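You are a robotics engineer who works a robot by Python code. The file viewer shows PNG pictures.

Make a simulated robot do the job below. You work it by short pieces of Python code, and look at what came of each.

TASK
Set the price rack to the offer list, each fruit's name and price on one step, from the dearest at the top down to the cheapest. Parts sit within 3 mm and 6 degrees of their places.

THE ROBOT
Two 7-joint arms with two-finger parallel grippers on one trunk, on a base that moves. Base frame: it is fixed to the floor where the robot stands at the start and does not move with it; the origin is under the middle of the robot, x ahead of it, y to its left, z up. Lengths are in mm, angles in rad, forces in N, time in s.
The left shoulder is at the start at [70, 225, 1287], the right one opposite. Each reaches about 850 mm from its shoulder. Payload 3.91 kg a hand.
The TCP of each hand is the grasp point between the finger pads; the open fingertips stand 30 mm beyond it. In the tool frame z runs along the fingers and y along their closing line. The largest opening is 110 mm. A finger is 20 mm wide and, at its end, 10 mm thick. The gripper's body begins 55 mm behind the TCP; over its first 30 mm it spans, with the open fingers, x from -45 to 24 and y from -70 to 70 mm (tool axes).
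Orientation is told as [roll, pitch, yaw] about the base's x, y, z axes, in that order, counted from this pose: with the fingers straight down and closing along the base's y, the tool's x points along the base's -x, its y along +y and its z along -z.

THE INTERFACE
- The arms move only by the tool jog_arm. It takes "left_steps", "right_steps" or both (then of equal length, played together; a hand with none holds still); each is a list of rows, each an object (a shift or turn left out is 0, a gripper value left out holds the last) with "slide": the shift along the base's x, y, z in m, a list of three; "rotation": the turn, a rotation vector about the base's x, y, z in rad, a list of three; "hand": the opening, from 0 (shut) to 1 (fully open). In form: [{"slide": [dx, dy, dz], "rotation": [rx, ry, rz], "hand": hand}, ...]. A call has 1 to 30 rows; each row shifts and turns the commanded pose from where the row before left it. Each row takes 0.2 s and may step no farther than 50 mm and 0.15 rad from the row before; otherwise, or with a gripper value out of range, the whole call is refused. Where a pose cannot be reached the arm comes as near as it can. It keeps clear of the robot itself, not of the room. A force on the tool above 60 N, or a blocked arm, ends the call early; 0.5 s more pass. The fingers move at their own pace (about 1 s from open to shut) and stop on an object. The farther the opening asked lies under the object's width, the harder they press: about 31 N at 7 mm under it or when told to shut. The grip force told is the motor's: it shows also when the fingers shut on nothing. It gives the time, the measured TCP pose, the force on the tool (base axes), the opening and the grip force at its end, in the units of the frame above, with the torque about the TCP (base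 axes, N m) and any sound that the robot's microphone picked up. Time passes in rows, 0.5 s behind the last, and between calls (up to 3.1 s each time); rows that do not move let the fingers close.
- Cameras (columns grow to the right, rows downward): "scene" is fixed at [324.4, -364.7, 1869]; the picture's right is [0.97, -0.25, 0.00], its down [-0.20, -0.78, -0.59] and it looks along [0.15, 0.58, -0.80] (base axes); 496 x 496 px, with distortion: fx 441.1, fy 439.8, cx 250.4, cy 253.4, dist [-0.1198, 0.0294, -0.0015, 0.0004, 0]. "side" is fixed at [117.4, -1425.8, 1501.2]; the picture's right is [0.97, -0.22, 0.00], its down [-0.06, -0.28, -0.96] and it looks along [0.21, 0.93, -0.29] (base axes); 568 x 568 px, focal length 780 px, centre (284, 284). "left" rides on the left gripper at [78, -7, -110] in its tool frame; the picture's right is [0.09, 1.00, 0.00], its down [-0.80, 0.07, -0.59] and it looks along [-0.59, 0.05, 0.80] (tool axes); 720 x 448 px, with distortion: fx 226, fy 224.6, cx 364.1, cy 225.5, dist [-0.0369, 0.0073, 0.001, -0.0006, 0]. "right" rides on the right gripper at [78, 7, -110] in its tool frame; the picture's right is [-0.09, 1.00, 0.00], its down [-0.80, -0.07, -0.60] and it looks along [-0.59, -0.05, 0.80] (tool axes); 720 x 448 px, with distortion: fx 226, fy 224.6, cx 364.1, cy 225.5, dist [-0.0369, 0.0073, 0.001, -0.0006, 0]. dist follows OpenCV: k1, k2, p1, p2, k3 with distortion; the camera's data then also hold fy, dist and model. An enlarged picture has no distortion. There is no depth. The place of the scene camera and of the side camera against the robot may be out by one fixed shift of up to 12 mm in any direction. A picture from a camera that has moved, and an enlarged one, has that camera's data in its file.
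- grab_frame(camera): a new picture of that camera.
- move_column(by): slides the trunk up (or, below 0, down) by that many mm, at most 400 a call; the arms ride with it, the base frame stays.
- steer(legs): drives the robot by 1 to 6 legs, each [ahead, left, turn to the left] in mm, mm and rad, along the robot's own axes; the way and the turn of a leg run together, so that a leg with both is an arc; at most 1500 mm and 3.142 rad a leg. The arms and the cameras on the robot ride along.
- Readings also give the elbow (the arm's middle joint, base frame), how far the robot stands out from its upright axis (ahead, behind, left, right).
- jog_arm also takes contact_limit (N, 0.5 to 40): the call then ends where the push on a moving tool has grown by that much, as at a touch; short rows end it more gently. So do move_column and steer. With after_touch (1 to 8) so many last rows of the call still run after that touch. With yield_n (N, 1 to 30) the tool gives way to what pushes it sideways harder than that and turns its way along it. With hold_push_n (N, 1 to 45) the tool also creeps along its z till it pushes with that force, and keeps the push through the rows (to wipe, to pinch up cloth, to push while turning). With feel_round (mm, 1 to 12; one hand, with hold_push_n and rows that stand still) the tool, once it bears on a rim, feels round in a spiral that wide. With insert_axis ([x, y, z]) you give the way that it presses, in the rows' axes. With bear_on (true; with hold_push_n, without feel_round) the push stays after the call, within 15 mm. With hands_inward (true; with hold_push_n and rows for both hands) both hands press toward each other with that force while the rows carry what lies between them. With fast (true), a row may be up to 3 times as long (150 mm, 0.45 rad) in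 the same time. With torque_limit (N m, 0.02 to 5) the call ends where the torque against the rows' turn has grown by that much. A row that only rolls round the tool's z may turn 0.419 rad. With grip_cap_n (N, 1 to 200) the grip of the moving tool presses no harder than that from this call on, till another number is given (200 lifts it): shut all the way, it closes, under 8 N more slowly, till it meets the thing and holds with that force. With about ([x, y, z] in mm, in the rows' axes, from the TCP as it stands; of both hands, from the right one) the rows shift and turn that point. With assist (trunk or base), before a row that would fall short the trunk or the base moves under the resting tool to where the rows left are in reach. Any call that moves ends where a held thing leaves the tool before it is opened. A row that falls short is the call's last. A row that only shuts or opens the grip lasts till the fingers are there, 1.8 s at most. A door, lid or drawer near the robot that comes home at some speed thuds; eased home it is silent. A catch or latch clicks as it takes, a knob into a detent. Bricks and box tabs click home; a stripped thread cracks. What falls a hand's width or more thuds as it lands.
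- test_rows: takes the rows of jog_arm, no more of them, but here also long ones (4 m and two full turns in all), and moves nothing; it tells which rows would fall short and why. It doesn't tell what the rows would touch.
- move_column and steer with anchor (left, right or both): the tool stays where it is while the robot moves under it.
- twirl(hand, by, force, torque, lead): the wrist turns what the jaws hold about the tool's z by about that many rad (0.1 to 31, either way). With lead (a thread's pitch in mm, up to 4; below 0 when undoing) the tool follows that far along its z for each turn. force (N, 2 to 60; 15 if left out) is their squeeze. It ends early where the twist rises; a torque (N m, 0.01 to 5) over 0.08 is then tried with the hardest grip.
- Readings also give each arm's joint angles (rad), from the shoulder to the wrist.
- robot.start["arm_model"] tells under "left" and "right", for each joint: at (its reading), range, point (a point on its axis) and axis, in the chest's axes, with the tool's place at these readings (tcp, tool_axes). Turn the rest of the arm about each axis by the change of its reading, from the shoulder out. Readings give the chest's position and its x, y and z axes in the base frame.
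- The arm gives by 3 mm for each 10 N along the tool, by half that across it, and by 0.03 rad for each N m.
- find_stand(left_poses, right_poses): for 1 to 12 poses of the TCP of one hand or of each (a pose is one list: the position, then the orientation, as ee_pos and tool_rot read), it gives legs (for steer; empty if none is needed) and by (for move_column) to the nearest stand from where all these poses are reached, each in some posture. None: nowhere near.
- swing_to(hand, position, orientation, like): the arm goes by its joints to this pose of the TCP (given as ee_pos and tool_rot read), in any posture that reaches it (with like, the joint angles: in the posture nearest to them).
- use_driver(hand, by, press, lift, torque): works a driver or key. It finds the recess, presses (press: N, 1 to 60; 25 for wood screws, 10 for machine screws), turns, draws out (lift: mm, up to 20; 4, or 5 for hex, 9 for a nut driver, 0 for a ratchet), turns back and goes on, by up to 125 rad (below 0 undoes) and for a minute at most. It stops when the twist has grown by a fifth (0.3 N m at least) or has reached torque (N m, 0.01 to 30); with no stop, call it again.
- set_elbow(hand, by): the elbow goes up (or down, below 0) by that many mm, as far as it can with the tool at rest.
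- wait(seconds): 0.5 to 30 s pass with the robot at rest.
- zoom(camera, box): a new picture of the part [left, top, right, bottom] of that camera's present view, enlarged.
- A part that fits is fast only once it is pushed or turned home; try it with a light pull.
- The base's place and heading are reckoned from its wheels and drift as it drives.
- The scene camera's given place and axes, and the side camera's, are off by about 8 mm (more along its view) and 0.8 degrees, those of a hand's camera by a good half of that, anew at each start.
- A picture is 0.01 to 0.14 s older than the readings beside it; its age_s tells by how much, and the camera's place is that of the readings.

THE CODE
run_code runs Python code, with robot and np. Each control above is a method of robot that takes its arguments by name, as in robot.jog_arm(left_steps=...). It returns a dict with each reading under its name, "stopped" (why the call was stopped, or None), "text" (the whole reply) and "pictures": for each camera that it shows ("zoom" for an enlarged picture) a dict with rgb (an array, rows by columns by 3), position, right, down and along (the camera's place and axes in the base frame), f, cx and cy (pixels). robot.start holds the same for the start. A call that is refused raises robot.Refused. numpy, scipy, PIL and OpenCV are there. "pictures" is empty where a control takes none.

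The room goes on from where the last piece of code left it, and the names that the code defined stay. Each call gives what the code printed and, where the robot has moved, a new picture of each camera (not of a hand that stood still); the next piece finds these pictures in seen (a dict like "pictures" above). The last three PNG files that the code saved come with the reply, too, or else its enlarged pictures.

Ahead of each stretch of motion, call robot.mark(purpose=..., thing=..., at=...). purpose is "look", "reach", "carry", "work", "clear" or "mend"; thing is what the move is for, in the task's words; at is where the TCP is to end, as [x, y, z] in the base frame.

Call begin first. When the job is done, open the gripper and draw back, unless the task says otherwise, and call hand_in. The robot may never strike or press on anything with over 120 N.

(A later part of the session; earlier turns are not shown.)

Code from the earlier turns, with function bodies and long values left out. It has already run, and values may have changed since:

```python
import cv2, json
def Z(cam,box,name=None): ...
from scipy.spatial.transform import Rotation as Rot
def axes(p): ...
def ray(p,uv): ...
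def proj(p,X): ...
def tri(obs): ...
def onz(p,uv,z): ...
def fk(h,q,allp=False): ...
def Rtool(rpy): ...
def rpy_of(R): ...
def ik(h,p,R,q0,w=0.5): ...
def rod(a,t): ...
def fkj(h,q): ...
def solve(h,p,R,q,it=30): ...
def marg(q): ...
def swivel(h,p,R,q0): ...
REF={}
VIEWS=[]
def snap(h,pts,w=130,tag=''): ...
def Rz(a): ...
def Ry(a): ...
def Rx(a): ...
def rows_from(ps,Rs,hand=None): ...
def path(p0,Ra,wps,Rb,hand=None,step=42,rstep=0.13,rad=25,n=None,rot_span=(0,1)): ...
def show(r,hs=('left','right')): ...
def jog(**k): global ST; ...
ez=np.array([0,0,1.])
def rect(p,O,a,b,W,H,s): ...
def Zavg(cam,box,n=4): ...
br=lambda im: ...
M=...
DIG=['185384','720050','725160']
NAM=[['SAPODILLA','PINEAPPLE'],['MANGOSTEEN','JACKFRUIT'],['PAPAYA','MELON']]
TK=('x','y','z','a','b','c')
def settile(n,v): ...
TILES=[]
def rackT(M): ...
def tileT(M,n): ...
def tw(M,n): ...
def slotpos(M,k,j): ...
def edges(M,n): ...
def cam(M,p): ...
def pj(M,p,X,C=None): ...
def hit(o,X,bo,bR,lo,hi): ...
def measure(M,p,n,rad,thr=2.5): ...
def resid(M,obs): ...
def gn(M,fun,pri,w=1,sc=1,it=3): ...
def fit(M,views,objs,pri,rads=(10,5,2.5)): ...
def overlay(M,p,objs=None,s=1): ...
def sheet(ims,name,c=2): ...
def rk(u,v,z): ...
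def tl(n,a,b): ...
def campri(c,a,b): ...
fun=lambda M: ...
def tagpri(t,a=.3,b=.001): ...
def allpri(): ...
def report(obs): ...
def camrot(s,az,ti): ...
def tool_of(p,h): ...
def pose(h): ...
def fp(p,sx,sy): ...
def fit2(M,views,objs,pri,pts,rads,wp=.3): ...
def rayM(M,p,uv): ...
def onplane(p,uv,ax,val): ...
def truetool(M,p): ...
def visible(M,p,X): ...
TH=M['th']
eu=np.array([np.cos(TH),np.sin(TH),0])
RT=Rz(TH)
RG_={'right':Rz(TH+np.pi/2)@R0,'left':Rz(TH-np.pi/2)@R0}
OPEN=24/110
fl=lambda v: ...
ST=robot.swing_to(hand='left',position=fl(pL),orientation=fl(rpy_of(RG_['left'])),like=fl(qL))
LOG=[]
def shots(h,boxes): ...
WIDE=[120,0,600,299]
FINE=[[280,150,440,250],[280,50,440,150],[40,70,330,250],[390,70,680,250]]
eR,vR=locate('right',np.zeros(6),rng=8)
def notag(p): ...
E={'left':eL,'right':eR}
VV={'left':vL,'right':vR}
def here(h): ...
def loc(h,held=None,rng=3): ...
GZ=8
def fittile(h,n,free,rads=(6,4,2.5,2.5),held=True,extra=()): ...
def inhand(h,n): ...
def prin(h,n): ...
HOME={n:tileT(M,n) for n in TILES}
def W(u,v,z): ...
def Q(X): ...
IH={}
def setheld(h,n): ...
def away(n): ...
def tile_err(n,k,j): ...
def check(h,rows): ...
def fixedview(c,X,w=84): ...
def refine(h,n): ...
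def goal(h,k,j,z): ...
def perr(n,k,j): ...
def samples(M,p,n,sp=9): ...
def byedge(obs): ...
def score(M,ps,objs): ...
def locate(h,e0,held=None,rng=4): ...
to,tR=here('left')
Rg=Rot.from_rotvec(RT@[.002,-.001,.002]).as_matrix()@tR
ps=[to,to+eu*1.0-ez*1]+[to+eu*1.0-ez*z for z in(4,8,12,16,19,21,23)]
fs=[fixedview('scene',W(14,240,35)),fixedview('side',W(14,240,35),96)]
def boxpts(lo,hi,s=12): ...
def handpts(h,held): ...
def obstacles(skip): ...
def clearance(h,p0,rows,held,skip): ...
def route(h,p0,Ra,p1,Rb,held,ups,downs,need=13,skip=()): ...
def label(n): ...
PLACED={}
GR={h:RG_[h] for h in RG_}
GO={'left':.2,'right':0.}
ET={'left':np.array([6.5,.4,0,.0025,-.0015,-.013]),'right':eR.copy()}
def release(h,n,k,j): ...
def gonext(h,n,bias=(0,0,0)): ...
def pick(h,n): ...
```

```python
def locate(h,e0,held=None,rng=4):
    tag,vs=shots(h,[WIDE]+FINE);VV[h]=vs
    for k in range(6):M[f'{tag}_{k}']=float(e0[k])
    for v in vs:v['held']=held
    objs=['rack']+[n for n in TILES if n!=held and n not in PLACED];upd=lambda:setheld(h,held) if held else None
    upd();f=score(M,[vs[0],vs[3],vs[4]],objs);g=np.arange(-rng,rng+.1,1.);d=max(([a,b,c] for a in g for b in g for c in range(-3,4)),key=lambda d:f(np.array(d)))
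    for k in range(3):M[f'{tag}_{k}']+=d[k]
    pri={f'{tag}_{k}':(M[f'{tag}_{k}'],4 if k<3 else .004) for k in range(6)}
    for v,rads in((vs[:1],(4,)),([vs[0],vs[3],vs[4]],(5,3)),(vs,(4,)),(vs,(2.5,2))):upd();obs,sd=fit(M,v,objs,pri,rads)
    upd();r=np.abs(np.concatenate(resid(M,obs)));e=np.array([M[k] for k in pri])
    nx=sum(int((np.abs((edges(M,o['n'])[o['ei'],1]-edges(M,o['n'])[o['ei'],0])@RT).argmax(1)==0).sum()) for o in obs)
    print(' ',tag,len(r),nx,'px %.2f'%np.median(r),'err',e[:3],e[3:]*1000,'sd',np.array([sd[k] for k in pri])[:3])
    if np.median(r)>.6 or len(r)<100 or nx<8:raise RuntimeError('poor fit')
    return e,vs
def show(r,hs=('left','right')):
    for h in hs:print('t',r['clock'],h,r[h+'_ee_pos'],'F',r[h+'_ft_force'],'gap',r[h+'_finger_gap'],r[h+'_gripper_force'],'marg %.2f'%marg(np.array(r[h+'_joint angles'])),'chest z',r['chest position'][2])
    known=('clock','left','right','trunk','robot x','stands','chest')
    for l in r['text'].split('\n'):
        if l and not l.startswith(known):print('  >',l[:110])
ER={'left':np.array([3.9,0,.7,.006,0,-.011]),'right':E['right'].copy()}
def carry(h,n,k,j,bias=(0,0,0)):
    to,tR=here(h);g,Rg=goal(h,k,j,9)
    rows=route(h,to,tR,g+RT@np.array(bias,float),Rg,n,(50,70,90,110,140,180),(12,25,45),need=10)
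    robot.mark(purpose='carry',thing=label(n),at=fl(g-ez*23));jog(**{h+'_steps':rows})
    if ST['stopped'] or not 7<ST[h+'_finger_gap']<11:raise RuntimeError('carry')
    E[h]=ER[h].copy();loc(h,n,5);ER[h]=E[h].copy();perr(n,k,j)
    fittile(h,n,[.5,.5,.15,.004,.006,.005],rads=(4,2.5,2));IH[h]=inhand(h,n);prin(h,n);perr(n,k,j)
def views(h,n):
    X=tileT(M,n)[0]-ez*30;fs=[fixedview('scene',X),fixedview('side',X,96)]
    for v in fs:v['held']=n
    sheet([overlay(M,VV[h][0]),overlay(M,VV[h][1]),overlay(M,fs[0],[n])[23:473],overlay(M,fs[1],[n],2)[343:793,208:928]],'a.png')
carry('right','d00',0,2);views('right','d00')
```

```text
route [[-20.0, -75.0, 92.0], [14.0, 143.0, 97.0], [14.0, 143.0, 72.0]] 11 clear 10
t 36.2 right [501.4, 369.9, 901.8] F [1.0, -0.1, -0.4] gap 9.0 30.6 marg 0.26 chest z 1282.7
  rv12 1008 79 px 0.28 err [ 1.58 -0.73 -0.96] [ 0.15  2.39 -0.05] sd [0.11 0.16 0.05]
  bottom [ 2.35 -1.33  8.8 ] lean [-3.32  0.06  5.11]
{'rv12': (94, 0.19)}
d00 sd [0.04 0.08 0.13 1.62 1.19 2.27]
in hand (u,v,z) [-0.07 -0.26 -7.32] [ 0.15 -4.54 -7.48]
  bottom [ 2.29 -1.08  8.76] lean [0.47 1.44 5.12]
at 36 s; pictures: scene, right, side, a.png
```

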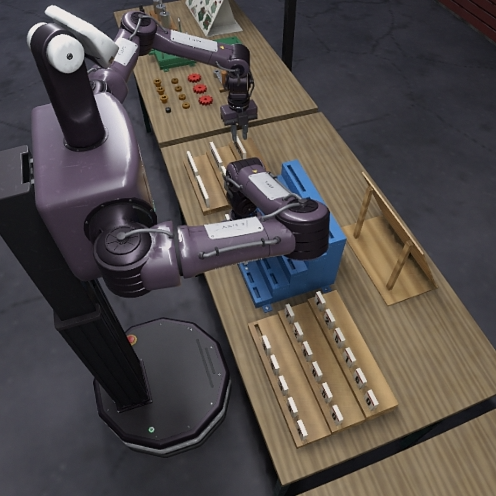

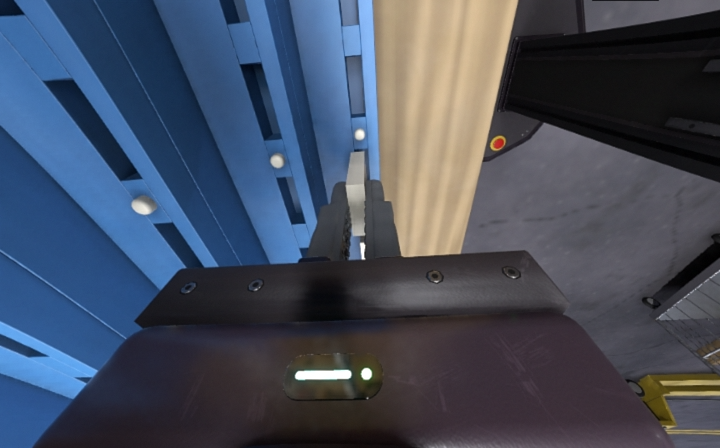

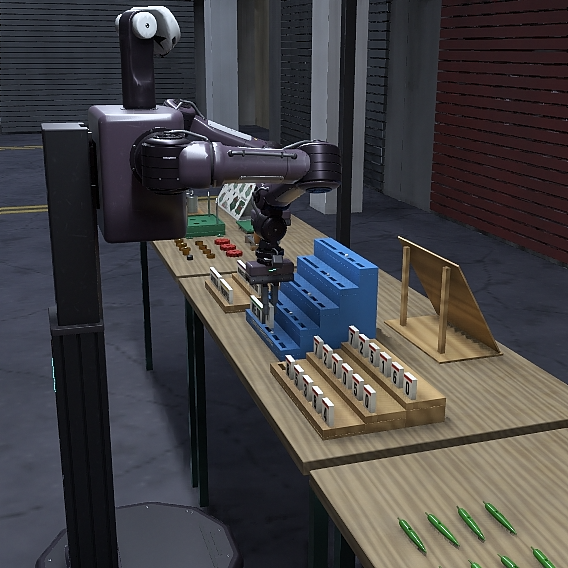

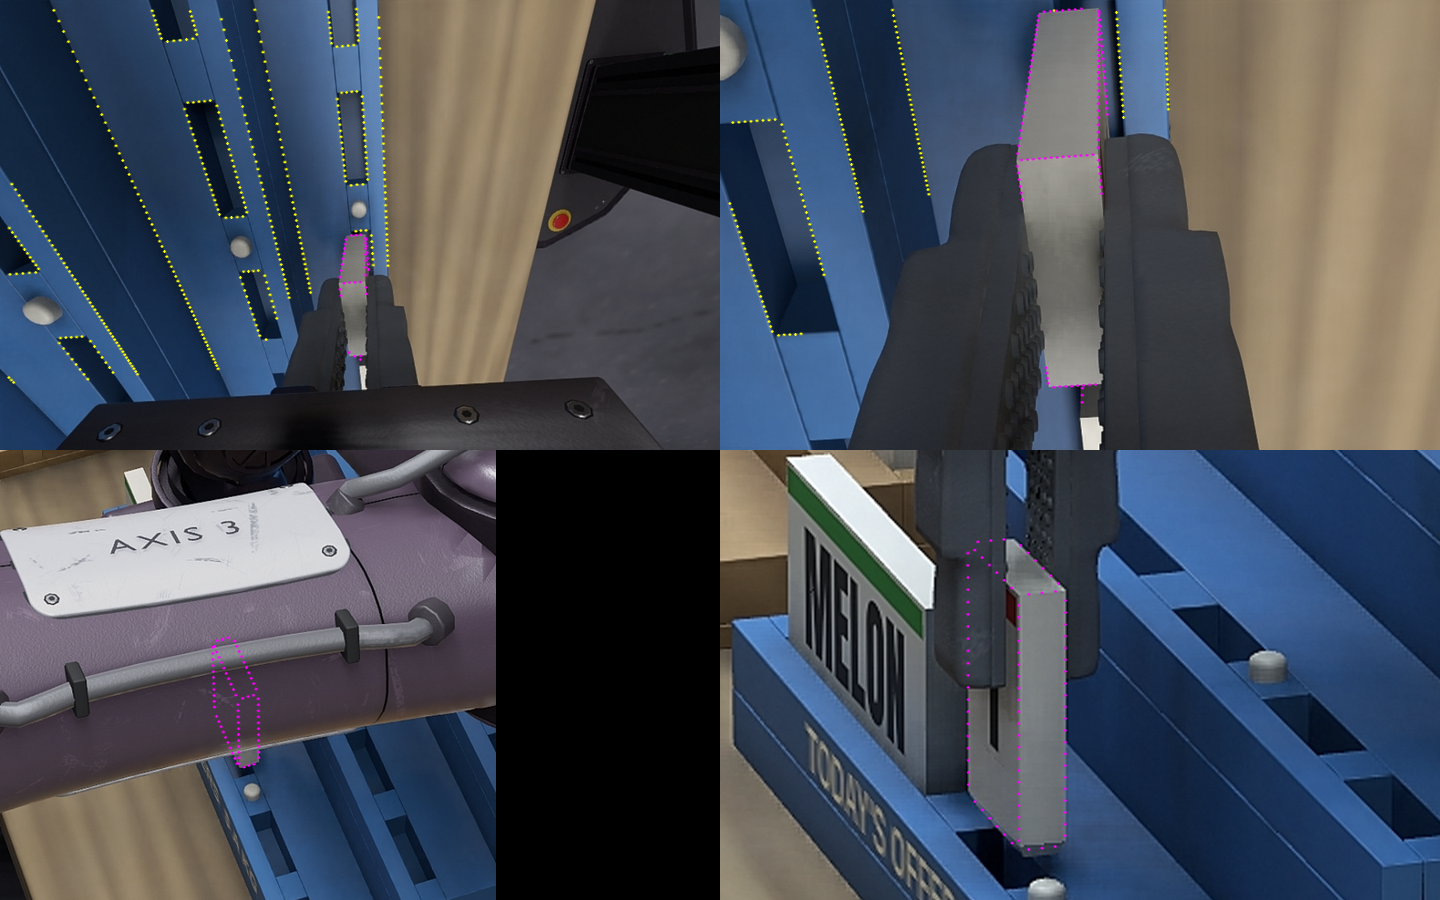

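```python
def insert(h,n,k,j):
    to,tR=here(h);z0=tile_err(n,k,j)[0][2];g,Rg=goal(h,k,j,0)
    zs=[z0-1.5,min(z0-3,4.5),0,-4.5,-9,-12.5,-15,-17,-19]
    jog(**{h+'_steps':rows_from([to]+[g+ez*z for z in zs],[tR]+[Rg]*len(zs))},contact_limit=5)
    loc(h,n,3);fittile(h,n,[.5,.5,.5,.004,.006,.005],rads=(4,2.5,2));a,b=perr(n,k,j)
    if a[2]>-12.8 or np.abs(a[:2]).max()>1.3:raise RuntimeError('not seated')
insert('right','d00',0,2);views('right','d00')
```

```text
t 38.4 right [500.5, 371.5, 879.0] F [0.3, 0.5, 0.7] gap 9.0 30.5 marg 0.31 chest z 1284.3
  > stopped in row 8 (right hand): the force on the tool changed by as much as was asked; the commanded pose now l
  rv13 858 72 px 0.33 err [3.89 1.24 0.25] [-2.    0.82 -1.88] sd [0.11 0.16 0.06]
{'rv13': (63, 0.14)}
d00 sd [0.05 0.15 0.26 3.15 2.1  2.44]
  bottom [  0.21   0.21 -13.56] lean [-2.97  2.38 -5.23]
at 38 s; pictures: scene, right, side, a.png
```

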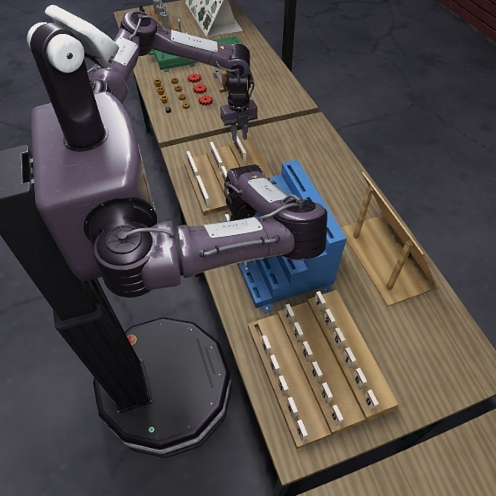

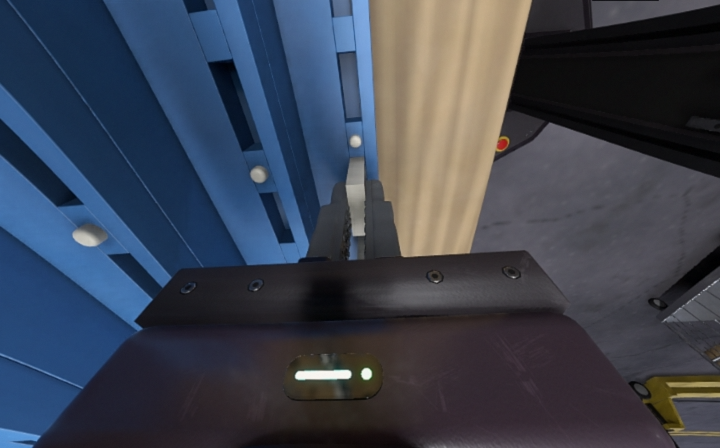

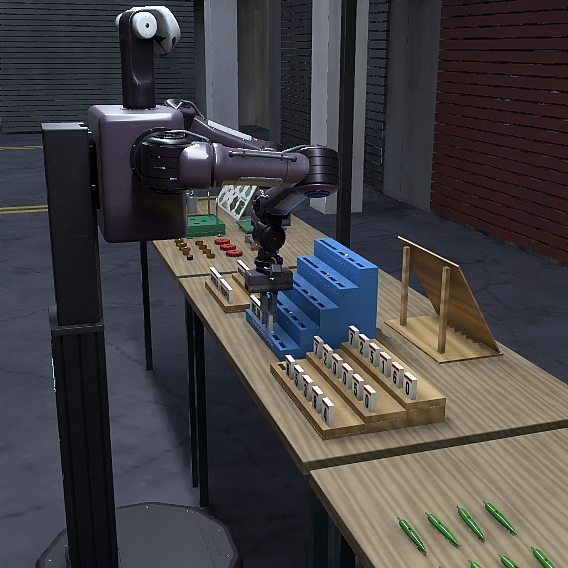

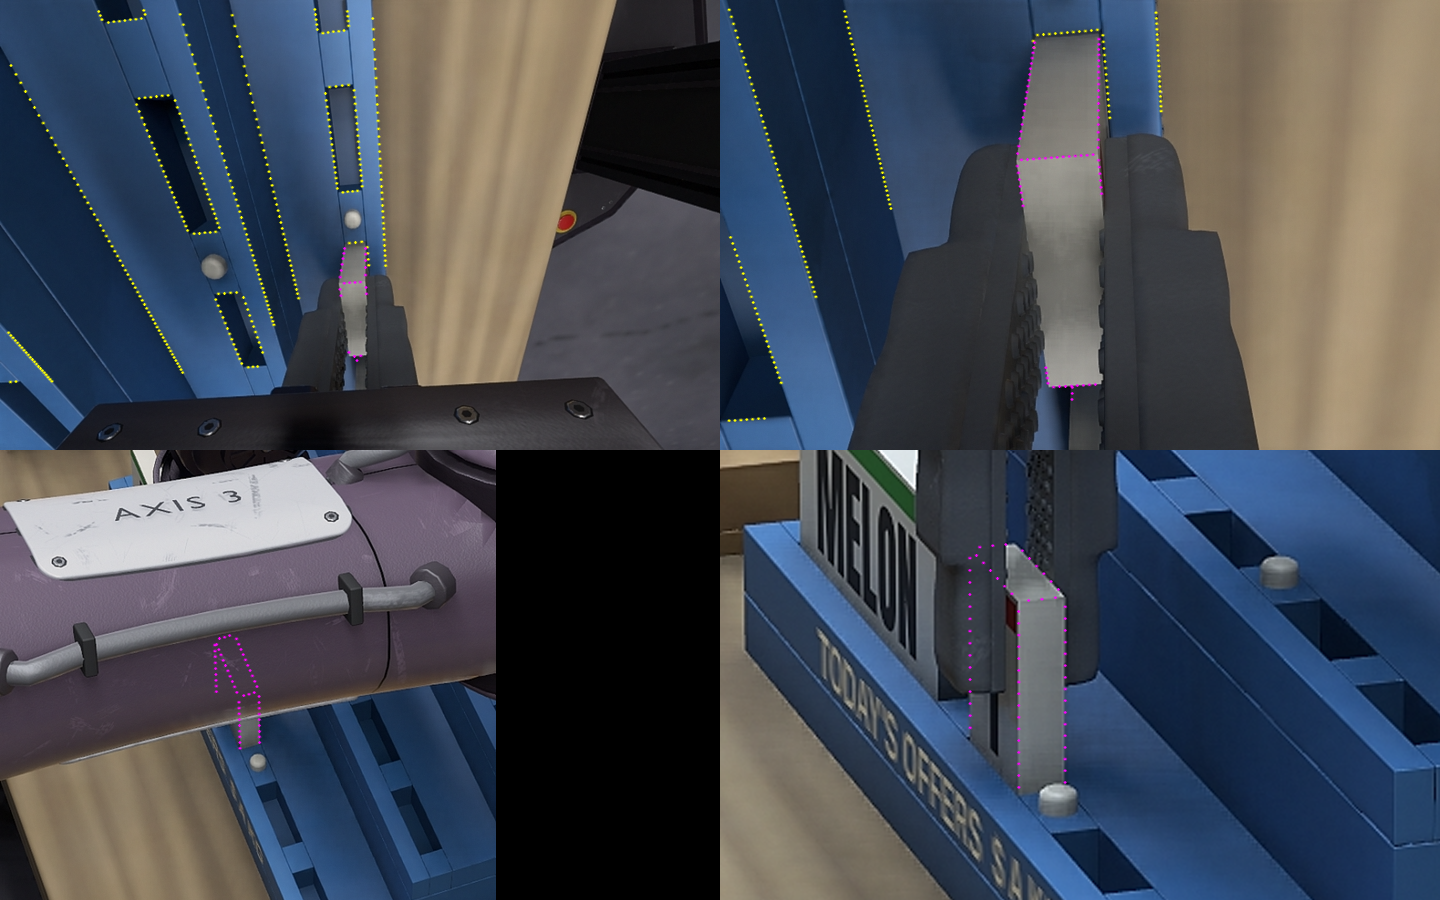

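```python
_edges=edges if '_edges' not in globals() else _edges
M.update(Tu=-40.5,Tz=-7.8,Td0=-385,Td1=-45,Tn0=373,Tn1=637,Tb=214.5)
def edges(M,n):
    if n[0]!='T':return _edges(M,n)
    o,R=rackT(M);a,b=M[n+'0'],M[n+'1'];E_=[]
    for i in range(3):
        u=M['Tu']+85*i;z=M['Tz']+15*i;u2=u+85 if i<2 else M['Tb']
        E_+=[[(u,a,z),(u,b,z)],[(u,a,z),(u2-8,a,z)],[(u,b,z),(u2-8,b,z)]]
    E_.append([(u2,a,z),(u2,b,z)]);return np.array(E_,float)@R.T+o
M['Tdz']=M['Tnz']=0
M2=dict(M)
for n in TILES:
    for k,x in zip(TK,[*HOME[n][0],0,0,TH]):M2[n+k]=float(x)
pri={k:(M[k],4) for k in('Tu','Tz','Td0','Td1','Tn0','Tn1','Tb')}
obs,sd=fit(M2,VIEWS[:16]+list(REF.values()),['Td','Tn'],pri,(8,6,4,2.5));report(obs);print({k:round(M2[k],2) for k in pri})
for k in pri:M[k]=M2[k]
def locate(h,e0,held=None,rng=4):
    tag,vs=shots(h,[WIDE]+FINE);VV[h]=vs
    for k in range(6):M[f'{tag}_{k}']=float(e0[k])
    for v in vs:v['held']=held
    q=Q(here(h)[0]);objs=['rack']+[n for n in TILES if n!=held and n not in PLACED]+(['Td'] if q[1]<0 else ['Tn'] if q[1]>310 else []);upd=lambda:setheld(h,held) if held else None
    upd();f=score(M,[vs[0],vs[3],vs[4]],objs);g=np.arange(-rng,rng+.1,1.);d=max(([a,b,c] for a in g for b in g for c in range(-3,4)),key=lambda d:f(np.array(d)))
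    for k in range(3):M[f'{tag}_{k}']+=d[k]
    pri={f'{tag}_{k}':(M[f'{tag}_{k}'],4 if k<3 else .003) for k in range(6)}
    for v,rads in((vs[:1],(4,)),([vs[0],vs[3],vs[4]],(5,3)),(vs,(4,)),(vs,(2.5,2))):upd();obs,sd=fit(M,v,objs,pri,rads)
    upd();r=np.abs(np.concatenate(resid(M,obs)));e=np.array([M[k] for k in pri])
    nx=sum(int((np.abs((edges(M,o['n'])[o['ei'],1]-edges(M,o['n'])[o['ei'],0])@RT).argmax(1)==0).sum()) for o in obs)
    print(' ',tag,len(r),nx,'px %.2f'%np.median(r),'err',e[:3],e[3:]*1000,'sd',np.array([sd[k] for k in pri])[:3])
    if np.median(r)>.6 or len(r)<100 or nx<8:raise RuntimeError('poor fit')
    return e,vs
def fittile(h,n,free,rads=(6,4,2.5,2.5),held=True):
    vs=VV[h][:3]
    for v in vs:v['held']=n if held else None
    fit(M,vs,[n],{n+k:(M[n+k],s) for k,s in zip(TK,free)},rads);return tileT(M,n)
GR['right']=Rot.from_rotvec(RT@[0,.0045,.007]).as_matrix()@RG_['right']
release('right','d00',0,2);gonext('right','d05',(2.5,-1.5,0));to,tR=loc('right',None,5);print(RT.T@(to-tileT(M,'d05')[0]))
sheet([overlay(M2,VIEWS[1]),overlay(M2,VIEWS[11]),overlay(M,VV['right'][0],['Td']+TILES),overlay(M,VV['right'][1],['Td']+TILES)][2:],'a.png')
```

```text
{'r0': (849, 1.55), 'l0': (612, 1.52), 'scene': (1357, 1.02), 'side': (1208, 0.56)}
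{'Tu': -39.93, 'Tz': -8.02, 'Td0': -382.96, 'Td1': -47.14, 'Tn0': 374.99, 'Tn1': 634.85, 'Tb': 214.85}
t 39.1 right [499.6, 371.5, 878.4] F [0.9, 0.3, -0.5] gap 24.0 0.1 marg 0.31 chest z 1284.3
  route [[14.0, 144.0, 105.0], [-18.0, -357.0, 91.0], [-18.0, -357.0, 79.0]] 18 clear 15
t 43.7 right [507.6, -129.4, 908.4] F [0.4, 0.7, 0.5] gap 24.0 0.1 marg 0.23 chest z 1283.9
  rv14 579 185 px 0.18 err [-2.82  1.71  0.37] [-0.96  2.9  -0.92] sd [0.12 0.2  0.14]
[-3.68 -1.45 45.3 ]
at 44 s; pictures: scene, right, side, a.png
```

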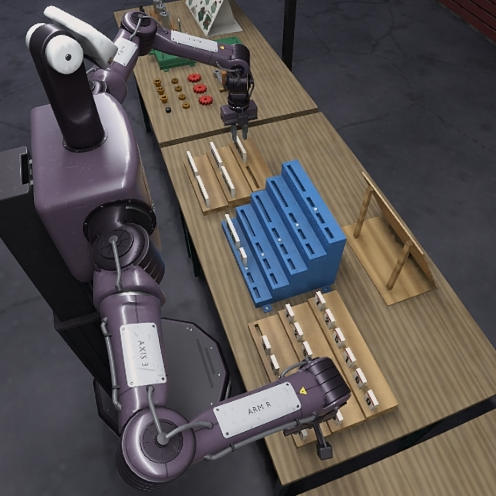

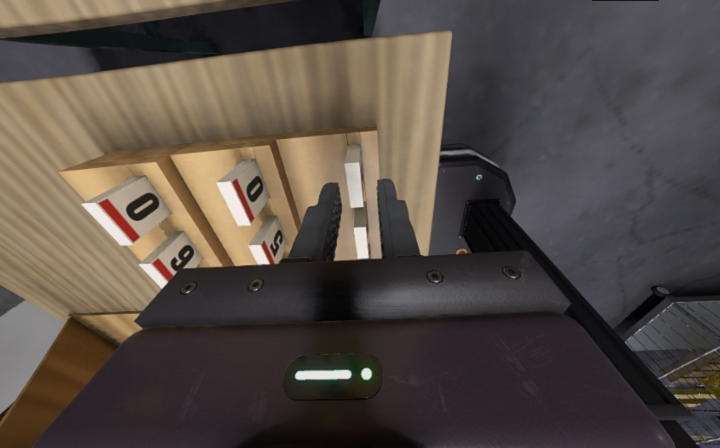

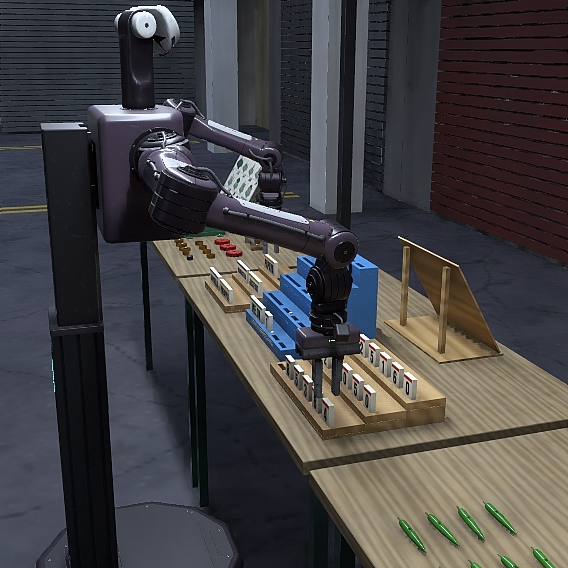

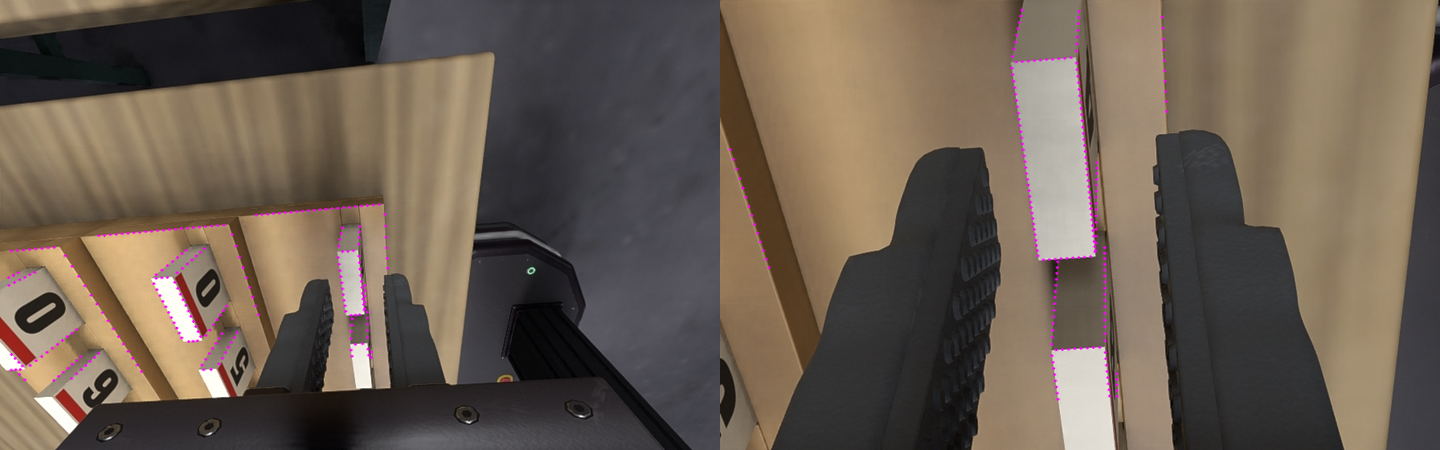

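```python
RC=Rz(.012)
def rows_from(ps,Rs,hand=None):
    return [{'slide':fl(RC@(ps[i]-ps[i-1])/1000),'rotation':fl(Rot.from_matrix(Rs[i]@Rs[i-1].T).as_rotvec())} for i in range(1,len(ps))]
_clear=clearance if '_clear' not in globals() else _clear
def clearance(h,p0,rows,held,skip):return _clear(h,p0,[{'slide':RC.T@np.array(r['slide'])} for r in rows],held,skip)
LOG[:]=[l for l in LOG if abs(l[2][3])<.012 and l[2][1]>-2.5]
def loc(h,held=None,rng=3):
    p=pose(h)[0];L=[l for l in LOG if l[0]==h];w=np.array([1/(150**2+((l[1]-p)**2).sum()) for l in L])
    e=np.average([l[2]+np.r_[(RC.T-np.eye(3))@(p-l[1]),0,0,0] for l in L],0,w)
    E[h],VV[h]=locate(h,e,held,max(rng,4));LOG.append((h,p,E[h]));return here(h)
pick('right','d05');carry('right','d05',0,1);insert('right','d05',0,1);views('right','d05')
```

```text
rv15 578 185 px 0.17 err [-2.83  1.76  0.39] [-1.2   2.88 -0.96] sd [0.12 0.2  0.14]
  hover off [-3.68 -1.44 37.3 ]
t 45.5 right [511.6, -127.4, 872.2] F [-0.1, 0.2, 0.3] gap 9.1 30.7 marg 0.39 chest z 1283.9
  rv16 325 146 px 0.13 err [-3.12  1.04  0.44] [-0.25  0.73 -0.06] sd [0.17 0.24 0.14]
  grasp off [0.17 0.23 0.33] [ 3.2  -1.62 -1.28]
in hand (u,v,z) [-0.05 -0.13 -8.28] [ -2.73  -5.84 -11.6 ]
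  route [[-20.0, -355.0, 133.0], [14.0, 83.0, 85.0], [14.0, 83.0, 73.0]] 17 clear 11
t 50.1 right [503.6, 311.6, 905.3] F [0.1, -0.1, 0.4] gap 9.1 30.9 marg 0.26 chest z 1286.2
  rv17 733 109 px 0.25 err [0.12 2.14 0.19] [ 1.01  0.79 -0.45] sd [0.12 0.18 0.07]
  bottom [ 0.16  0.53 11.21] lean [-3.58 -5.93  1.33]
in hand (u,v,z) [-0.03 -0.15 -8.23] [ -0.49  -2.44 -10.39]
  bottom [-0.    0.63 11.25] lean [-1.36 -2.51  2.53]
t 52.2 right [504.8, 310.3, 879.1] F [0.1, 0.9, 0.2] gap 9.1 31.7 marg 0.30 chest z 1286.1
  > stopped in row 8 (right hand): the force on the tool changed by as much as was asked; the commanded pose now l
  rv18 643 106 px 0.26 err [2.23 0.92 0.67] [ 0.12  2.36 -1.29] sd [0.11 0.17 0.06]
  bottom [ -0.31  -0.27 -13.64] lean [-0.46  6.61  1.31]
at 52 s; pictures: scene, right, side, a.png
```

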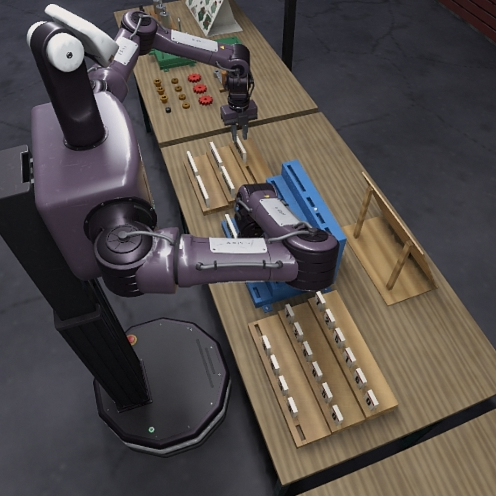

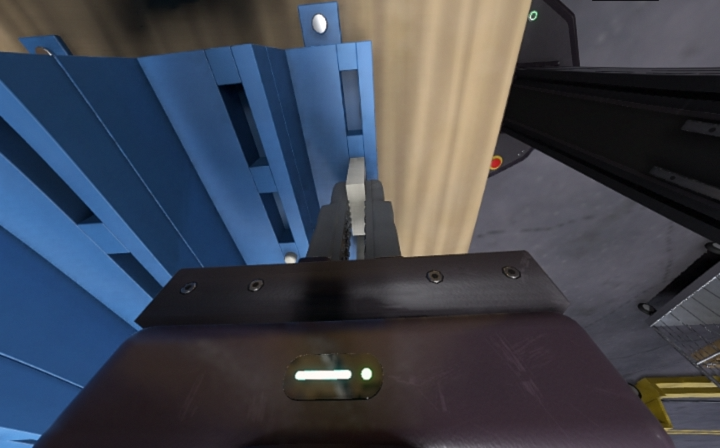

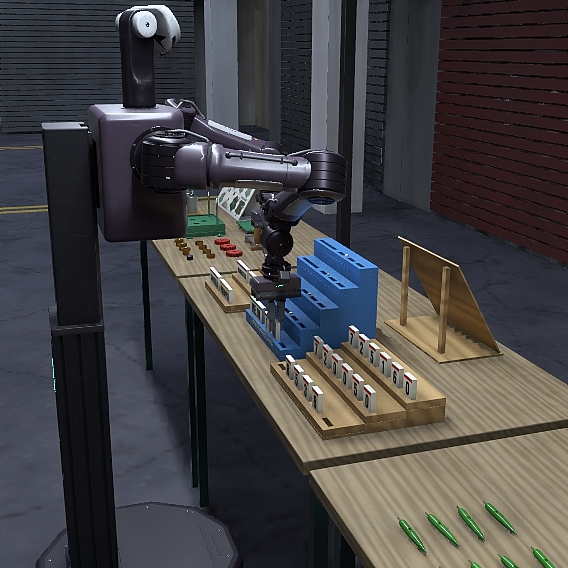

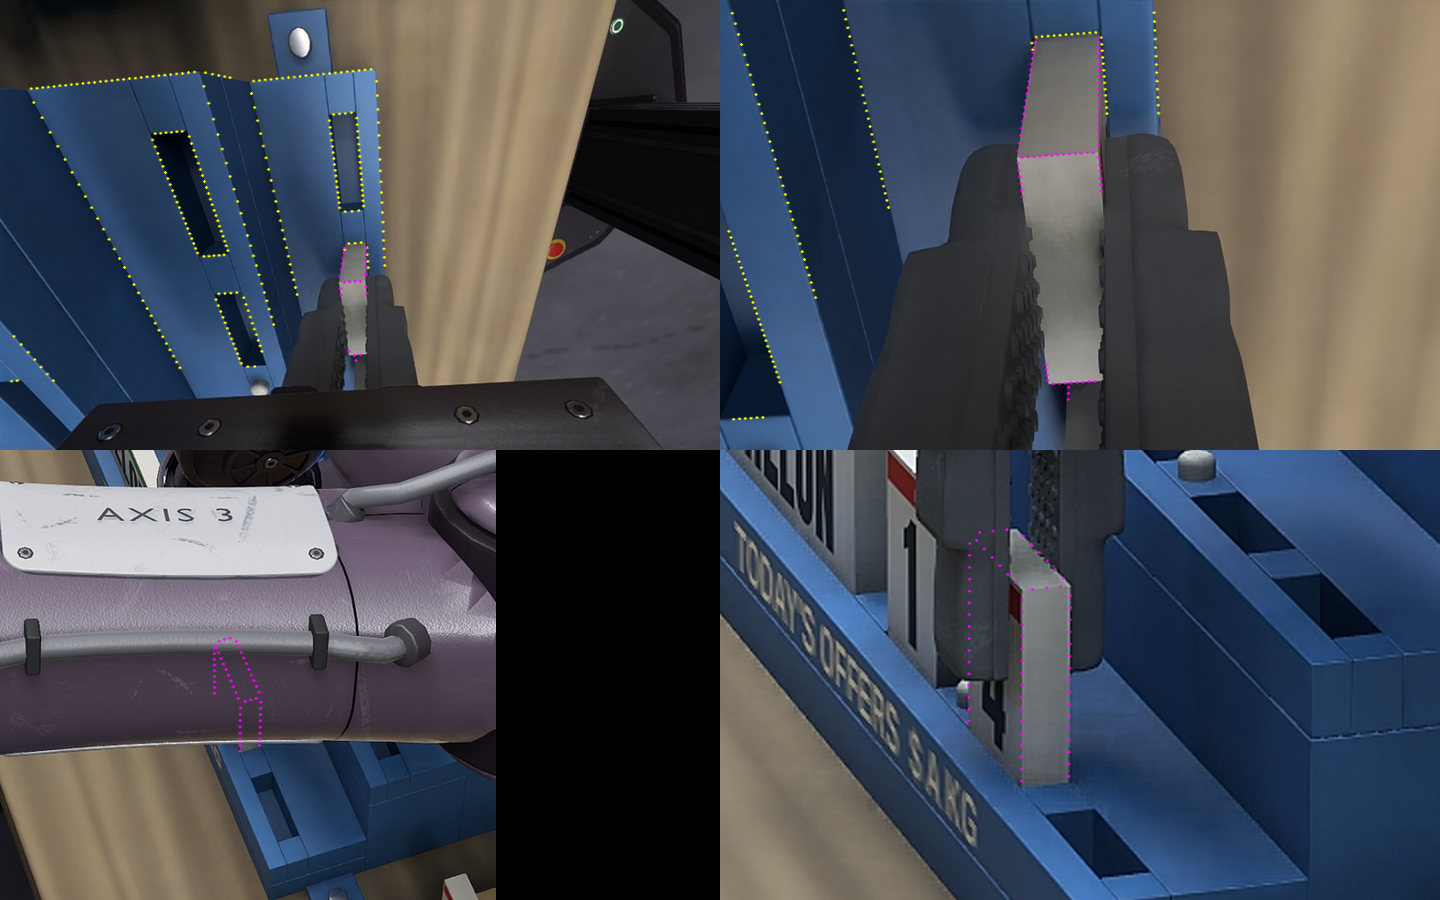

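```python
GR['right']=Rot.from_rotvec(RT@[0,.004,.009]).as_matrix()@RG_['right']
def carry(h,n,k,j,bias=(0,0,0)):
    to,tR=here(h);g,Rg=goal(h,k,j,9)
    rows=route(h,to,tR,g+RT@np.array(bias,float),Rg,n,(60,80,100,120,150,180),(25,45),need=14)
    robot.mark(purpose='carry',thing=label(n),at=fl(g-ez*23));jog(**{h+'_steps':rows})
    if ST['stopped'] or not 7<ST[h+'_finger_gap']<11:raise RuntimeError('carry')
    loc(h,n,5);fittile(h,n,[.5,.5,.15,.004,.006,.005],rads=(4,2.5,2));IH[h]=inhand(h,n);prin(h,n);a,b=perr(n,k,j)
    if np.abs(a[:2]).max()>3.5 or np.abs(b).max()>.02:raise RuntimeError('look first')
release('right','d05',0,1);gonext('right','d15');pick('right','d15');carry('right','d15',0,0);insert('right','d15',0,0);views('right','d15')
```

```text
t 53.3 right [505.0, 310.0, 878.8] F [-0.4, 0.3, -0.3] gap 23.8 0.1 marg 0.30 chest z 1286.2
  route [[14.0, 83.0, 105.0], [65.0, -355.0, 106.0], [65.0, -355.0, 94.0]] 16 clear 16
t 57.5 right [595.9, -122.4, 926.6] F [0.3, 0.0, -0.3] gap 23.8 0.0 marg 0.24 chest z 1287.7
  rv19 576 212 px 0.21 err [-3.24 -0.39  0.2 ] [-1.45  1.97 -0.6 ] sd [0.13 0.19 0.12]
  hover off [-0.82 -1.14 39.15]
t 59.5 right [596.2, -121.6, 884.8] F [-0.1, 0.0, -0.5] gap 9.0 31.0 marg 0.38 chest z 1287.7
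  rv20 366 184 px 0.18 err [-2.26 -0.68  0.12] [-0.37  1.36 -1.23] sd [0.17 0.21 0.13]
  grasp off [ 0.1  -0.66 -1.59] [ 3.46  1.79 -4.15]
in hand (u,v,z) [-0.05  0.64 -6.38] [-3.05 -4.24 -8.01]
  route [[65.0, -356.0, 156.0], [14.0, 30.0, 96.0], [14.0, 30.0, 71.0]] 17 clear 16
t 63.8 right [507.9, 258.6, 901.4] F [-1.3, -0.6, 0.1] gap 9.0 30.8 marg 0.26 chest z 1285.6
  rv21 387 148 px 0.22 err [ 1.3   0.26 -0.12] [ 0.76 -0.95 -0.12] sd [0.17 0.23 0.13]
in hand (u,v,z) [-0.04  0.65 -6.39] [ 0.42 -3.96 -9.08]
  bottom [-0.9   1.07  8.49] lean [ 3.51 -2.48 -4.73]
t 66.1 right [511.1, 258.1, 879.6] F [-1.6, 0.0, -0.8] gap 9.0 31.2 marg 0.29 chest z 1285.5
  > stopped in row 9 (right hand): the force on the tool changed by as much as was asked; the commanded pose now l
  rv22 351 135 px 0.24 err [1.19 0.79 0.8 ] [-0.56  2.67 -1.31] sd [0.14 0.22 0.09]
  bottom [  0.28  -0.22 -13.33] lean [-6.65  8.5   2.  ]
at 66 s; pictures: scene, right, side, a.png
```

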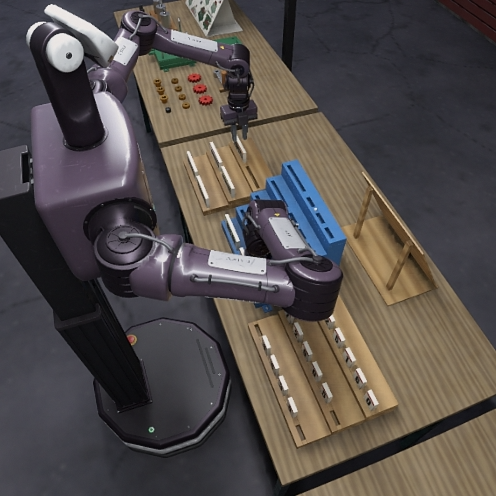

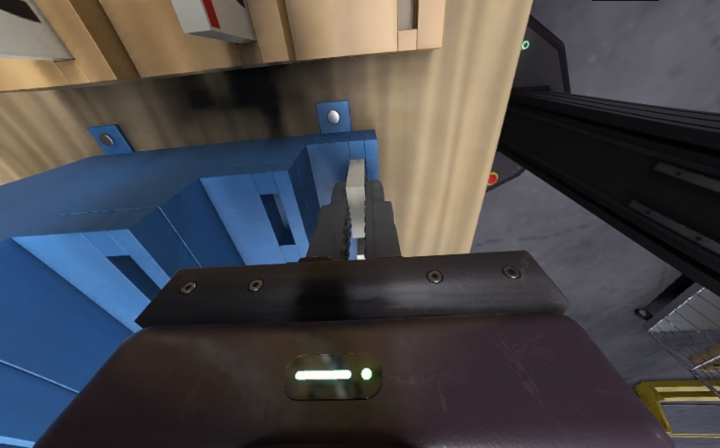

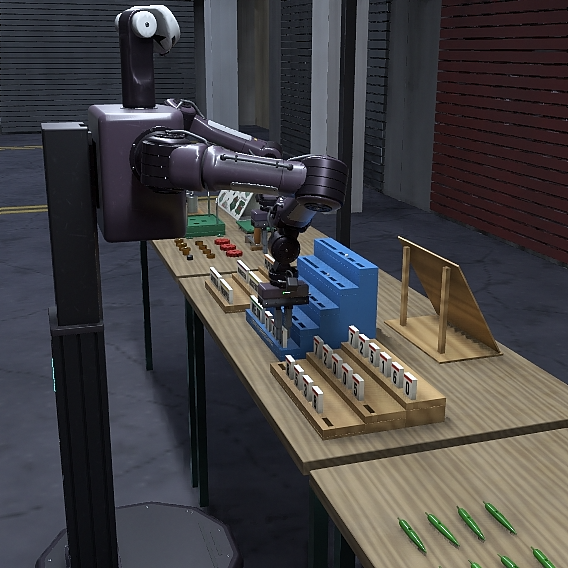

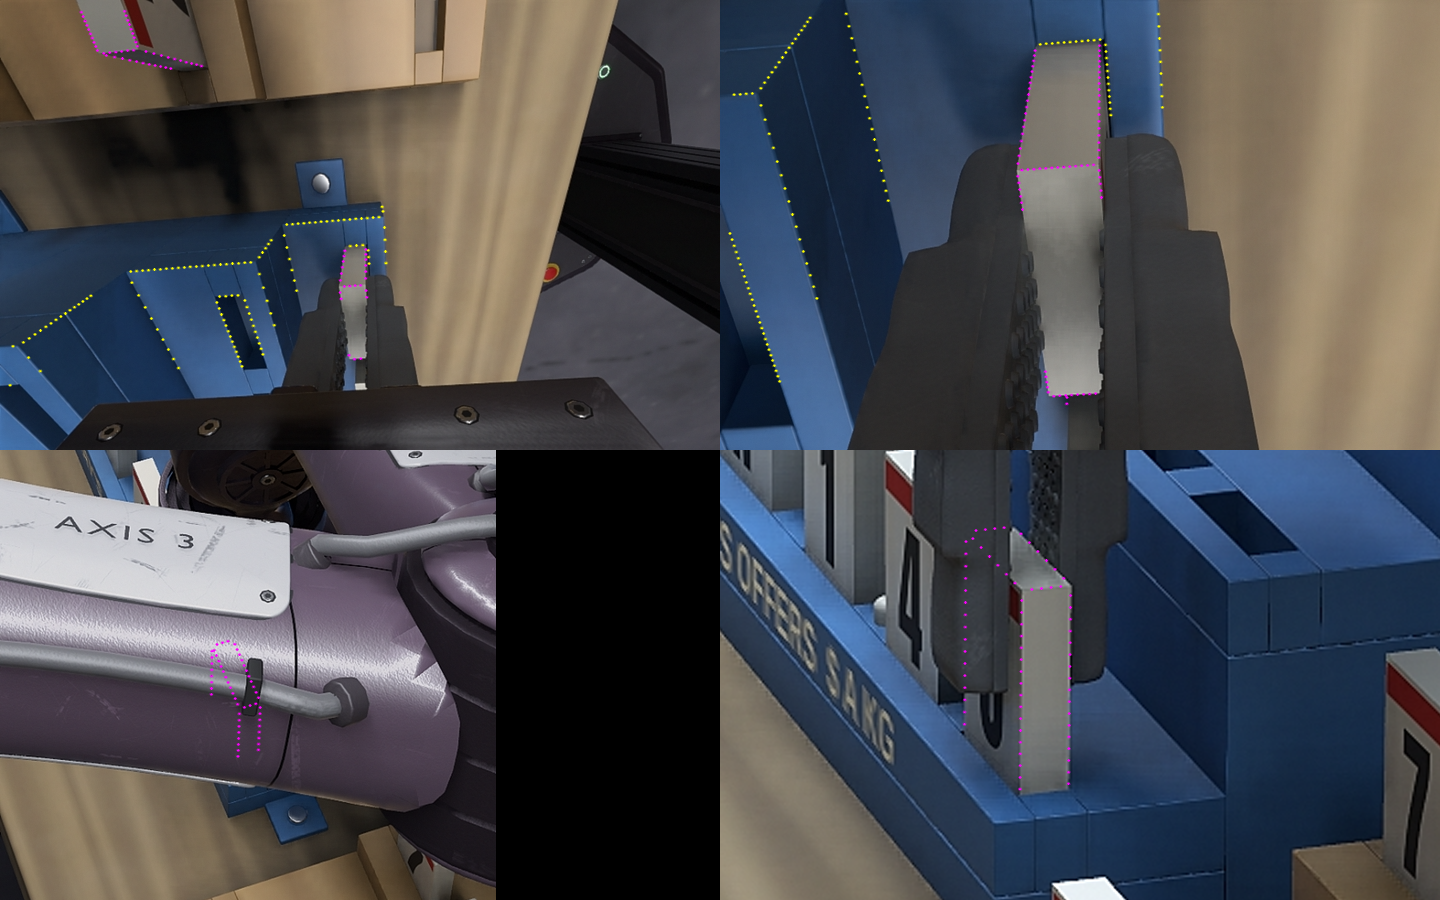

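```python
release('right','d15',0,0);gonext('right','d11')
GR['left']=Rot.from_rotvec(RT@[0,0,.002]).as_matrix()@RG_['left']
pick('left','n20');carry('left','n20',1,3);views('left','n20')
```

```text
t 67.0 right [511.5, 259.2, 878.2] F [0.3, 0.4, -0.4] gap 23.9 0.1 marg 0.29 chest z 1285.6
  route [[15.0, 31.0, 119.0], [65.0, -131.0, 106.0], [65.0, -131.0, 94.0]] 9 clear 16
t 69.1 right [572.9, 101.9, 921.6] F [0.2, 0.2, -0.7] gap 23.9 0.0 marg 0.29 chest z 1287.2
  lv23 798 177 px 0.27 err [ 8.44 -0.58  1.01] [  3.59  -2.22 -13.04] sd [0.1  0.16 0.1 ]
  hover off [ 0.85  0.98 37.47]
t 70.9 left [594.6, 806.9, 902.7] F [1.2, -1.3, 0.0] gap 8.8 31.0 marg 0.36 chest z 1286.6
  lv24 547 166 px 0.23 err [7.9  0.98 0.7 ] [  3.24  -1.3  -13.16] sd [0.13 0.18 0.12]
  grasp off [ 0.2  -1.11  0.81] [-2.94  1.79  3.15]
in hand (u,v,z) [-0.24  1.27 -8.78] [ 3.32 -0.89  2.45]
  route [[150.0, 569.0, 133.0], [62.0, 390.0, 144.0], [62.0, 239.0, 144.0], [62.0, 239.0, 119.0]] 14 clear 19
t 74.2 left [535.6, 471.2, 946.7] F [0.0, 0.6, -0.9] gap 8.8 31.7 marg 0.27 chest z 1286.2
  lv25 642 28 px 0.38 err [4.72 1.2  0.24] [  4.73  -0.28 -11.94] sd [0.11 0.19 0.06]
in hand (u,v,z) [-0.21  1.25 -8.72] [ 2.29 -0.25  2.54]
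  bottom [-1.78  1.44  8.96] lean [ 5.5  -0.28  4.11]
at 74 s; pictures: scene, right, left, side, a.png
```

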